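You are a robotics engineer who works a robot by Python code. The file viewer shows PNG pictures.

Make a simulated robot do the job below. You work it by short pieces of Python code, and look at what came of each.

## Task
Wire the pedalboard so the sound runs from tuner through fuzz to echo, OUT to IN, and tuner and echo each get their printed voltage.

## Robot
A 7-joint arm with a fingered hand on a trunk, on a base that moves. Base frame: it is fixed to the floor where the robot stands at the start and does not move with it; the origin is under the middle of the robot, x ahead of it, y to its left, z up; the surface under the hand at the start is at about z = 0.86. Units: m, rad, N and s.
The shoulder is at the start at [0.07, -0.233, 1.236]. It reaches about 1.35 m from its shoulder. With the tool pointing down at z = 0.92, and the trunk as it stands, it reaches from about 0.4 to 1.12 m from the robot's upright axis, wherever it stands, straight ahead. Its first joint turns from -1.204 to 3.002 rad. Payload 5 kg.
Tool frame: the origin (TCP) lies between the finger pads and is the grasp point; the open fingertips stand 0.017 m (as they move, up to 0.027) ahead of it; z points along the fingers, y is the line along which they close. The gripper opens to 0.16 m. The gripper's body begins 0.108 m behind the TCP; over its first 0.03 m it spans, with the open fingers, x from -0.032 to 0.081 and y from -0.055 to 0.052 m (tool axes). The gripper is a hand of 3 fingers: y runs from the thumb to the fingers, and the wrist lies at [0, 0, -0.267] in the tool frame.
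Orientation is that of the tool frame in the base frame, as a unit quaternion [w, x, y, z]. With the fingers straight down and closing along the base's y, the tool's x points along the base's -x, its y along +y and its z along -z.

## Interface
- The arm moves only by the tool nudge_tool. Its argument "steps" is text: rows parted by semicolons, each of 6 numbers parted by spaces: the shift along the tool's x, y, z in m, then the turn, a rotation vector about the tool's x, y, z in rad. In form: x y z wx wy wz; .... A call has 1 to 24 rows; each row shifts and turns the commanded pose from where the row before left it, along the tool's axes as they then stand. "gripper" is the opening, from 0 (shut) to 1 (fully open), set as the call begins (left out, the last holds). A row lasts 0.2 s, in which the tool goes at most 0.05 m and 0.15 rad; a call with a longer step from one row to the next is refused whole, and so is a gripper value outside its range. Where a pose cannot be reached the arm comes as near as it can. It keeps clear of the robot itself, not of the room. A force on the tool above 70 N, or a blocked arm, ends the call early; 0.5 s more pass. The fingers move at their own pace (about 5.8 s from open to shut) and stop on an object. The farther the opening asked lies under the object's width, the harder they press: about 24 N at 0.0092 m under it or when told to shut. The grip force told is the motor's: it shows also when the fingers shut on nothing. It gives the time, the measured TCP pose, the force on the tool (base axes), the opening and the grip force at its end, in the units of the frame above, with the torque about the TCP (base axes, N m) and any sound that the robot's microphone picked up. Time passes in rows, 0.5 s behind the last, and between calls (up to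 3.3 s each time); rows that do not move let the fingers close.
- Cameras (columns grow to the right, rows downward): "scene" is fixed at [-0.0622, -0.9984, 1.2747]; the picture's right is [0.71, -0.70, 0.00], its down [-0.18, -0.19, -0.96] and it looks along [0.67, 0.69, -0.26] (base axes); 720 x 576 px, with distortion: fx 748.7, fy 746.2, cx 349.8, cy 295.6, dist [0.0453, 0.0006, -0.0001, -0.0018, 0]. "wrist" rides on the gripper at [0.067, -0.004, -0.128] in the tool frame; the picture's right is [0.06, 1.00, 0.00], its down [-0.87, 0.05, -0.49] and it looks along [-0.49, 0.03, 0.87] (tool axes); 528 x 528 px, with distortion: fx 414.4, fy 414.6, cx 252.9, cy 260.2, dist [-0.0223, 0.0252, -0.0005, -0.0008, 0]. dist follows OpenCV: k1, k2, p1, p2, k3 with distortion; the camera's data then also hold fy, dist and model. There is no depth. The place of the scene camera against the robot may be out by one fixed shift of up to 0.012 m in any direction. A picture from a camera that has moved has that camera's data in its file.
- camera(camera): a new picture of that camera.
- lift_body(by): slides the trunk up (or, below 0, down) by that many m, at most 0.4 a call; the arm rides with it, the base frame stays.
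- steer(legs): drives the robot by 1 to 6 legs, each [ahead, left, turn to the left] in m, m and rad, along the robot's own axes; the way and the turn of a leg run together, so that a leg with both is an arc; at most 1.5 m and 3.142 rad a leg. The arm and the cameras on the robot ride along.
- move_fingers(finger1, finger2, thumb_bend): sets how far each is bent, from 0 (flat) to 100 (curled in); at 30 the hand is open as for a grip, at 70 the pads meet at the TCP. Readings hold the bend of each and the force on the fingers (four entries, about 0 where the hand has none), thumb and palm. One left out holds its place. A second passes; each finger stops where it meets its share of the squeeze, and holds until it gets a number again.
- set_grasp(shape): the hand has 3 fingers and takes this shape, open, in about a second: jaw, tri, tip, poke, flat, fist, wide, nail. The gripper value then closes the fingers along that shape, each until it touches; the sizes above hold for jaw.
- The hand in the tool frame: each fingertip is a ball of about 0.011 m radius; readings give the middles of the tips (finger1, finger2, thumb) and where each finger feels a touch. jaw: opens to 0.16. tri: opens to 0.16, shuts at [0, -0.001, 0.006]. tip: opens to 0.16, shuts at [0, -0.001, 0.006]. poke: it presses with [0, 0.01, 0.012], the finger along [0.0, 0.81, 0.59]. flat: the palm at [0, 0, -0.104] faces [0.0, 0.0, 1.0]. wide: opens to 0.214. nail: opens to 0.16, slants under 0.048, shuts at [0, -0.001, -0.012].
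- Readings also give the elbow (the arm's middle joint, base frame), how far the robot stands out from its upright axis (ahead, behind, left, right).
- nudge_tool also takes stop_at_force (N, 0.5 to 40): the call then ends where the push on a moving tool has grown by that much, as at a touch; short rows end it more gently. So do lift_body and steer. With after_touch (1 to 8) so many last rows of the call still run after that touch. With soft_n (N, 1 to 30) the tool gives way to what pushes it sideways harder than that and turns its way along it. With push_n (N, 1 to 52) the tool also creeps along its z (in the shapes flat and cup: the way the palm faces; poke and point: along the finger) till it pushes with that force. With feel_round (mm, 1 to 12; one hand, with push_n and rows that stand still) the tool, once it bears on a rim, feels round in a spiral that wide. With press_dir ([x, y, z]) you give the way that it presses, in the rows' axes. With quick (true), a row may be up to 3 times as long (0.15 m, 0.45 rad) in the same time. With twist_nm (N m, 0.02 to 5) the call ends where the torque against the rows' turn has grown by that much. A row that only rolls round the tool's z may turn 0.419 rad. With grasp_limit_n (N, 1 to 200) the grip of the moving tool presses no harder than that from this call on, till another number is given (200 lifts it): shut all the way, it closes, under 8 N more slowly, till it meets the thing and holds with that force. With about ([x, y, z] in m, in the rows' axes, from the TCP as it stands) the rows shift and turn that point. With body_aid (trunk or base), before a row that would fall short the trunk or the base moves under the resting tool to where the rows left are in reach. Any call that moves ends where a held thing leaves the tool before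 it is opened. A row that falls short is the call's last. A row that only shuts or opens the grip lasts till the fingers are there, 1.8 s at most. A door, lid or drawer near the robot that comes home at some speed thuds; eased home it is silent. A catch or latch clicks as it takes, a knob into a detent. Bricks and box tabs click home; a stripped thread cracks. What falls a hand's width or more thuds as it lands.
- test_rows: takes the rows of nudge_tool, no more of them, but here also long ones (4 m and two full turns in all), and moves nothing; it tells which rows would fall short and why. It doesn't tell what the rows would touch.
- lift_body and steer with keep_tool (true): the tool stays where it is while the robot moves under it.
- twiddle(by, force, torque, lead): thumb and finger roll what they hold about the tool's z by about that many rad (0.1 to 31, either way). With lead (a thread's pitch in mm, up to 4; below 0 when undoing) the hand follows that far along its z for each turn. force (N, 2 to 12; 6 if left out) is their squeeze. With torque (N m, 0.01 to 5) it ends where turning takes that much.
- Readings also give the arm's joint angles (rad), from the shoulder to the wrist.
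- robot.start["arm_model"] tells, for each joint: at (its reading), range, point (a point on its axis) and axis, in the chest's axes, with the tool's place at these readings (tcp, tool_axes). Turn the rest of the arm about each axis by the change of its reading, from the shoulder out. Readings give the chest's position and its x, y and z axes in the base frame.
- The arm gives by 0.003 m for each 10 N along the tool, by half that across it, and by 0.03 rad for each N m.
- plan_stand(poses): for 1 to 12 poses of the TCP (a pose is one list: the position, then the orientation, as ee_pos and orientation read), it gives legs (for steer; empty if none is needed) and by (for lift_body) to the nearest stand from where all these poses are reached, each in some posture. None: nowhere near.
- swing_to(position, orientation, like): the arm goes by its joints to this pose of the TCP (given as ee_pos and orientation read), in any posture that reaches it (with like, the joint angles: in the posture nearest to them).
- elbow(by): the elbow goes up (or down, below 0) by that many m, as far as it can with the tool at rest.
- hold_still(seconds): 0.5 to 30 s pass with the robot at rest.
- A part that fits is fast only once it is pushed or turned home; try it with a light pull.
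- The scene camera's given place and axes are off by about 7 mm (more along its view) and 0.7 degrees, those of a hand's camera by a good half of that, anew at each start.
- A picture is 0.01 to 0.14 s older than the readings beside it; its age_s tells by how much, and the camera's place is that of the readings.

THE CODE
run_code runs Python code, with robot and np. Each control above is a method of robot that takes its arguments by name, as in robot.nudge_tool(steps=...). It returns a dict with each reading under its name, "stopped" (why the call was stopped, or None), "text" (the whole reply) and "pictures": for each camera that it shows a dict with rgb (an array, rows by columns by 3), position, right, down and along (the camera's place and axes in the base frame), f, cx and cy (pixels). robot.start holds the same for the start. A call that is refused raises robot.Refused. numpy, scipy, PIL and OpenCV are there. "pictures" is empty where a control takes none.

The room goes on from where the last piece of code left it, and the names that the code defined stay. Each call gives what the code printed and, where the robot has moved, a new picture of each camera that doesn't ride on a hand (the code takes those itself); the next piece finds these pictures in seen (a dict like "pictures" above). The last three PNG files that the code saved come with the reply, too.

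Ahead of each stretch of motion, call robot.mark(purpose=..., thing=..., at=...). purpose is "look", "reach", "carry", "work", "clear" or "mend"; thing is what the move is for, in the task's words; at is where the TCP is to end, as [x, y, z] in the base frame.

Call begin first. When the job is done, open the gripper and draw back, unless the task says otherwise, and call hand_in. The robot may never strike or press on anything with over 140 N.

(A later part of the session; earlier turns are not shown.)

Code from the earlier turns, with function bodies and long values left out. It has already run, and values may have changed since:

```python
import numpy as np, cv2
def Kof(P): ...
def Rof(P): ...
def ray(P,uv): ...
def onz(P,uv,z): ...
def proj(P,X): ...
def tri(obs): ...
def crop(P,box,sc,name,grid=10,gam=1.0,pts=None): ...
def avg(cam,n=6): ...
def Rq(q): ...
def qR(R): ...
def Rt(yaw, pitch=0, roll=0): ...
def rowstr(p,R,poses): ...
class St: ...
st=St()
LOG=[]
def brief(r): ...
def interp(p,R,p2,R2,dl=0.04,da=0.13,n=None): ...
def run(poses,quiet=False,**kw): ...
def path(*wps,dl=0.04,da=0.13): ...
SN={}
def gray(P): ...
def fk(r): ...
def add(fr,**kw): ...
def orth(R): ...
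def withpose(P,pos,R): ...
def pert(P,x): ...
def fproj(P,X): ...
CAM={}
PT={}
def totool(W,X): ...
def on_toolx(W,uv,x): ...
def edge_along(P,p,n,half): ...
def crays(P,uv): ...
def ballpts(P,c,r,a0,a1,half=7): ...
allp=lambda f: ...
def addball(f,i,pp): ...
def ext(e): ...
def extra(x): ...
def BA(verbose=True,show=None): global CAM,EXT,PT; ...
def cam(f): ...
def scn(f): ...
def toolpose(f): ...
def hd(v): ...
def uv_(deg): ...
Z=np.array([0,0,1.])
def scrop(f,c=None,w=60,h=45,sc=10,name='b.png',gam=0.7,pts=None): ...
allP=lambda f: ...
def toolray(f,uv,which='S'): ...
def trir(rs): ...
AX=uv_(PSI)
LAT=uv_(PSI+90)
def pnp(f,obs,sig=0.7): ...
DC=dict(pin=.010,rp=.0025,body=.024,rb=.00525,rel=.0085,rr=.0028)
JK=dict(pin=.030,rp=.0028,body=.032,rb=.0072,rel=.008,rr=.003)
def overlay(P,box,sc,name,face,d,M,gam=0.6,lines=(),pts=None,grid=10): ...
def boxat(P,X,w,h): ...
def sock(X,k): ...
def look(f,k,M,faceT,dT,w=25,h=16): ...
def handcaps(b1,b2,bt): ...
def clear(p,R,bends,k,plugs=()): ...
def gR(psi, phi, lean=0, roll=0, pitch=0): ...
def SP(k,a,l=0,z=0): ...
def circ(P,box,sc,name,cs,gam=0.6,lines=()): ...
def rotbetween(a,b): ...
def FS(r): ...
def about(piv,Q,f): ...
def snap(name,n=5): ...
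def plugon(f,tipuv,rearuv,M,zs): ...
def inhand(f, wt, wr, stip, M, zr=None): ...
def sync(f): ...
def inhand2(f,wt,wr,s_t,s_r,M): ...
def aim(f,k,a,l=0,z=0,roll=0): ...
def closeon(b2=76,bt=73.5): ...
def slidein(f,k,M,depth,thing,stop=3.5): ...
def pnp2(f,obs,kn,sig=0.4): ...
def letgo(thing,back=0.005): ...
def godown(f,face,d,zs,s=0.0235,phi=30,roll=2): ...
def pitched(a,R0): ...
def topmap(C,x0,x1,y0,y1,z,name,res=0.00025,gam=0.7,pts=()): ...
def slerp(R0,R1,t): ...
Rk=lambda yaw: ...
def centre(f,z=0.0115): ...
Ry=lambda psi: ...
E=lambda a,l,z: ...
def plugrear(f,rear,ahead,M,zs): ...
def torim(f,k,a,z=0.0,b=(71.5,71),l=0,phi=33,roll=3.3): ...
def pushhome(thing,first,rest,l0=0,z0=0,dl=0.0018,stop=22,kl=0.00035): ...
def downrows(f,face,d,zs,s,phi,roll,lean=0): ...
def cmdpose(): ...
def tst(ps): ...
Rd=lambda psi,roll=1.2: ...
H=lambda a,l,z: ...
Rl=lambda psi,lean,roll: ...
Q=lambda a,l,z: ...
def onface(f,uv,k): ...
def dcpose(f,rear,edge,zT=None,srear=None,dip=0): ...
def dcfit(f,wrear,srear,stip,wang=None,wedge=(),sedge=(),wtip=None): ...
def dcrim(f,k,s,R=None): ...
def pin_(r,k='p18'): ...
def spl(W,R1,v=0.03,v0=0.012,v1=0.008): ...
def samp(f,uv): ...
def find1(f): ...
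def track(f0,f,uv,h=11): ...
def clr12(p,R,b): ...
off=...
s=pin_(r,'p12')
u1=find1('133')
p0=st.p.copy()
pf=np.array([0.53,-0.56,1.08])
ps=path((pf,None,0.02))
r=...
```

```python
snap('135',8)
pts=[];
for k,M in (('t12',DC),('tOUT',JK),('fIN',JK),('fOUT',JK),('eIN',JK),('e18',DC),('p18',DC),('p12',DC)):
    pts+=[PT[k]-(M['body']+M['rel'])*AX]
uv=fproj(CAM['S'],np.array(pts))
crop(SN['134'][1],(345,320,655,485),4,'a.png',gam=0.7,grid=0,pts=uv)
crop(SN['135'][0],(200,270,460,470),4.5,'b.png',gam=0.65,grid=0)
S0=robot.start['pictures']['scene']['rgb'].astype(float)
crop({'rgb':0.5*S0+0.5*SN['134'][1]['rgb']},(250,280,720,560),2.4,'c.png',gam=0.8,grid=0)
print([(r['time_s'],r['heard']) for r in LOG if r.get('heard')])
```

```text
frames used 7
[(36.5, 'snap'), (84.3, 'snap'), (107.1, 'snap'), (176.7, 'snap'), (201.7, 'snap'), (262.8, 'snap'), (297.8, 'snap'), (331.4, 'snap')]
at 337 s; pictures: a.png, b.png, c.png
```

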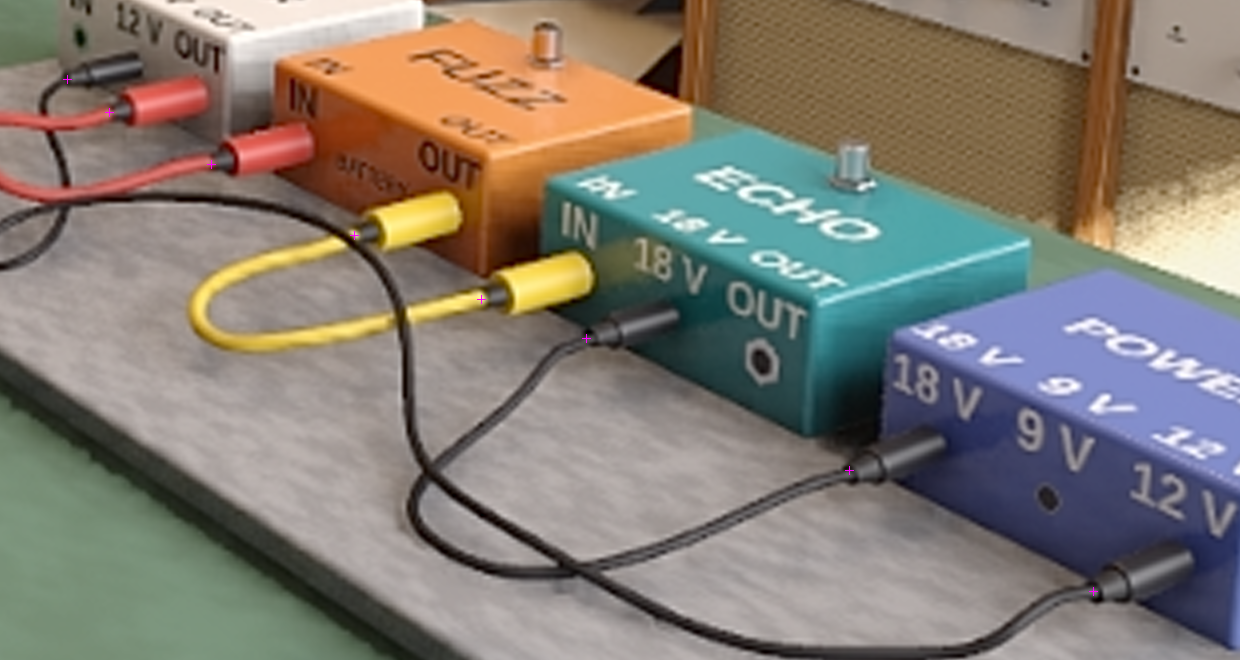

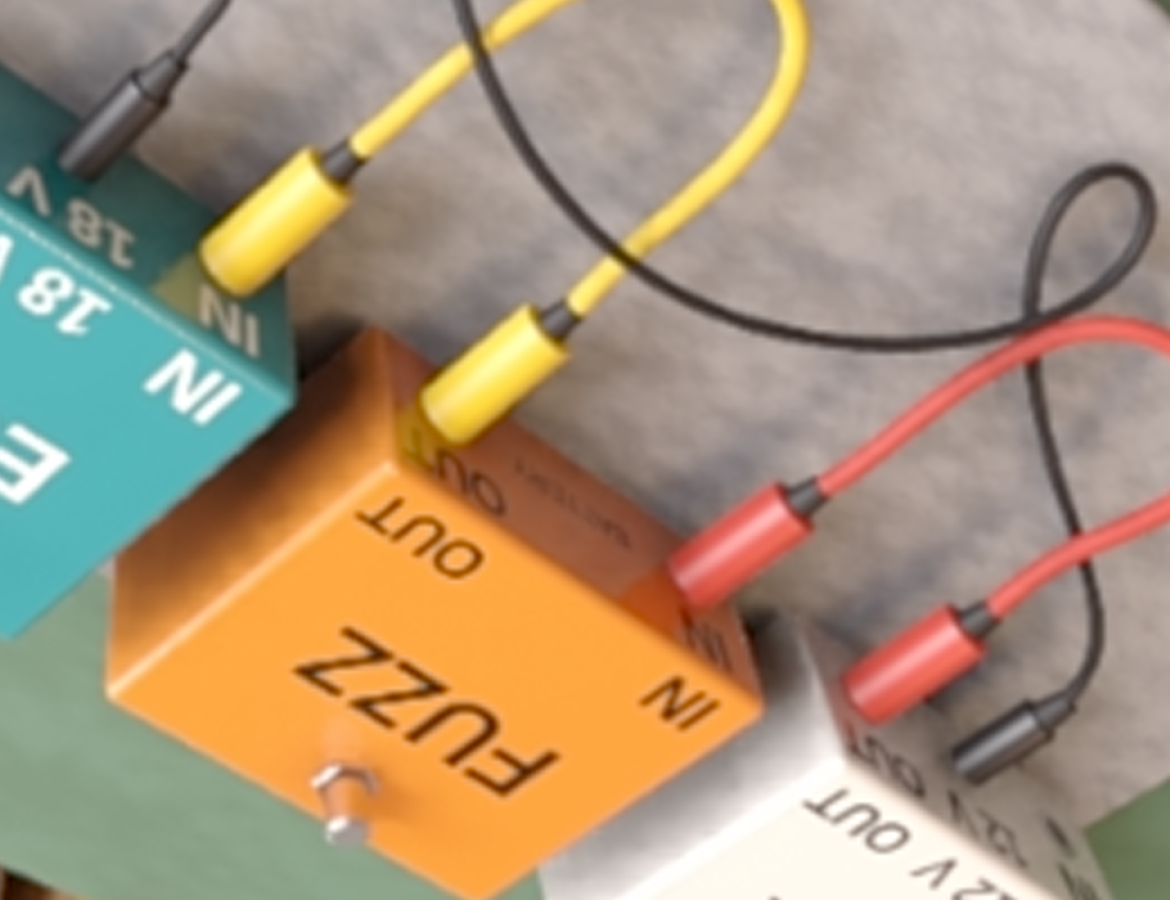

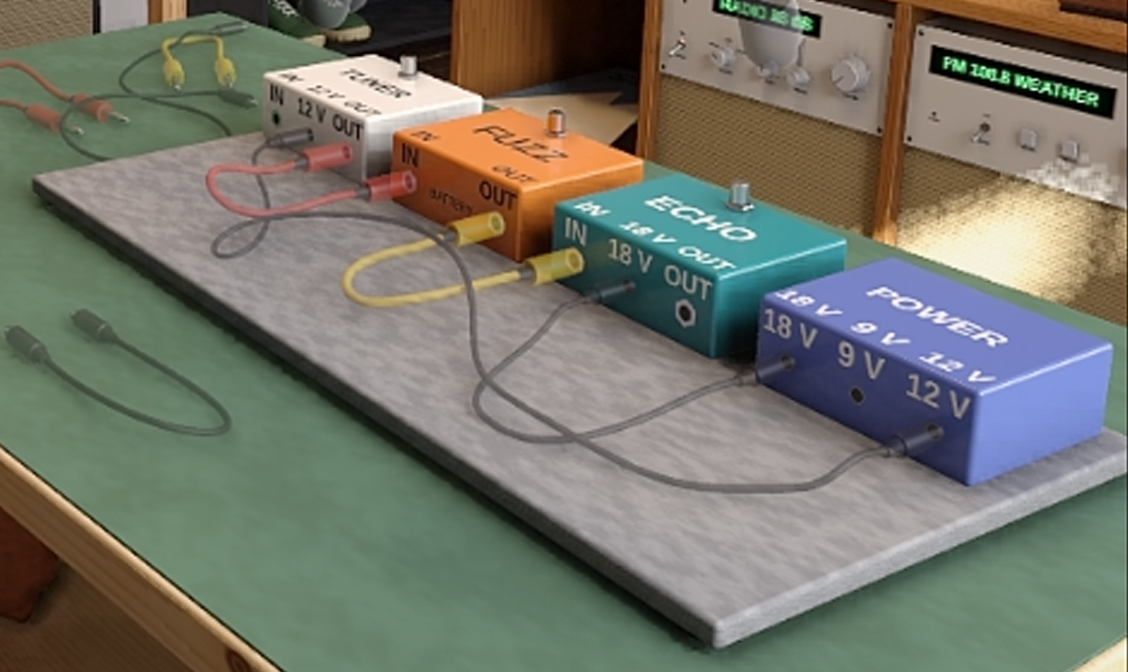

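Request:
hand_in()

```text
Handed in.
```

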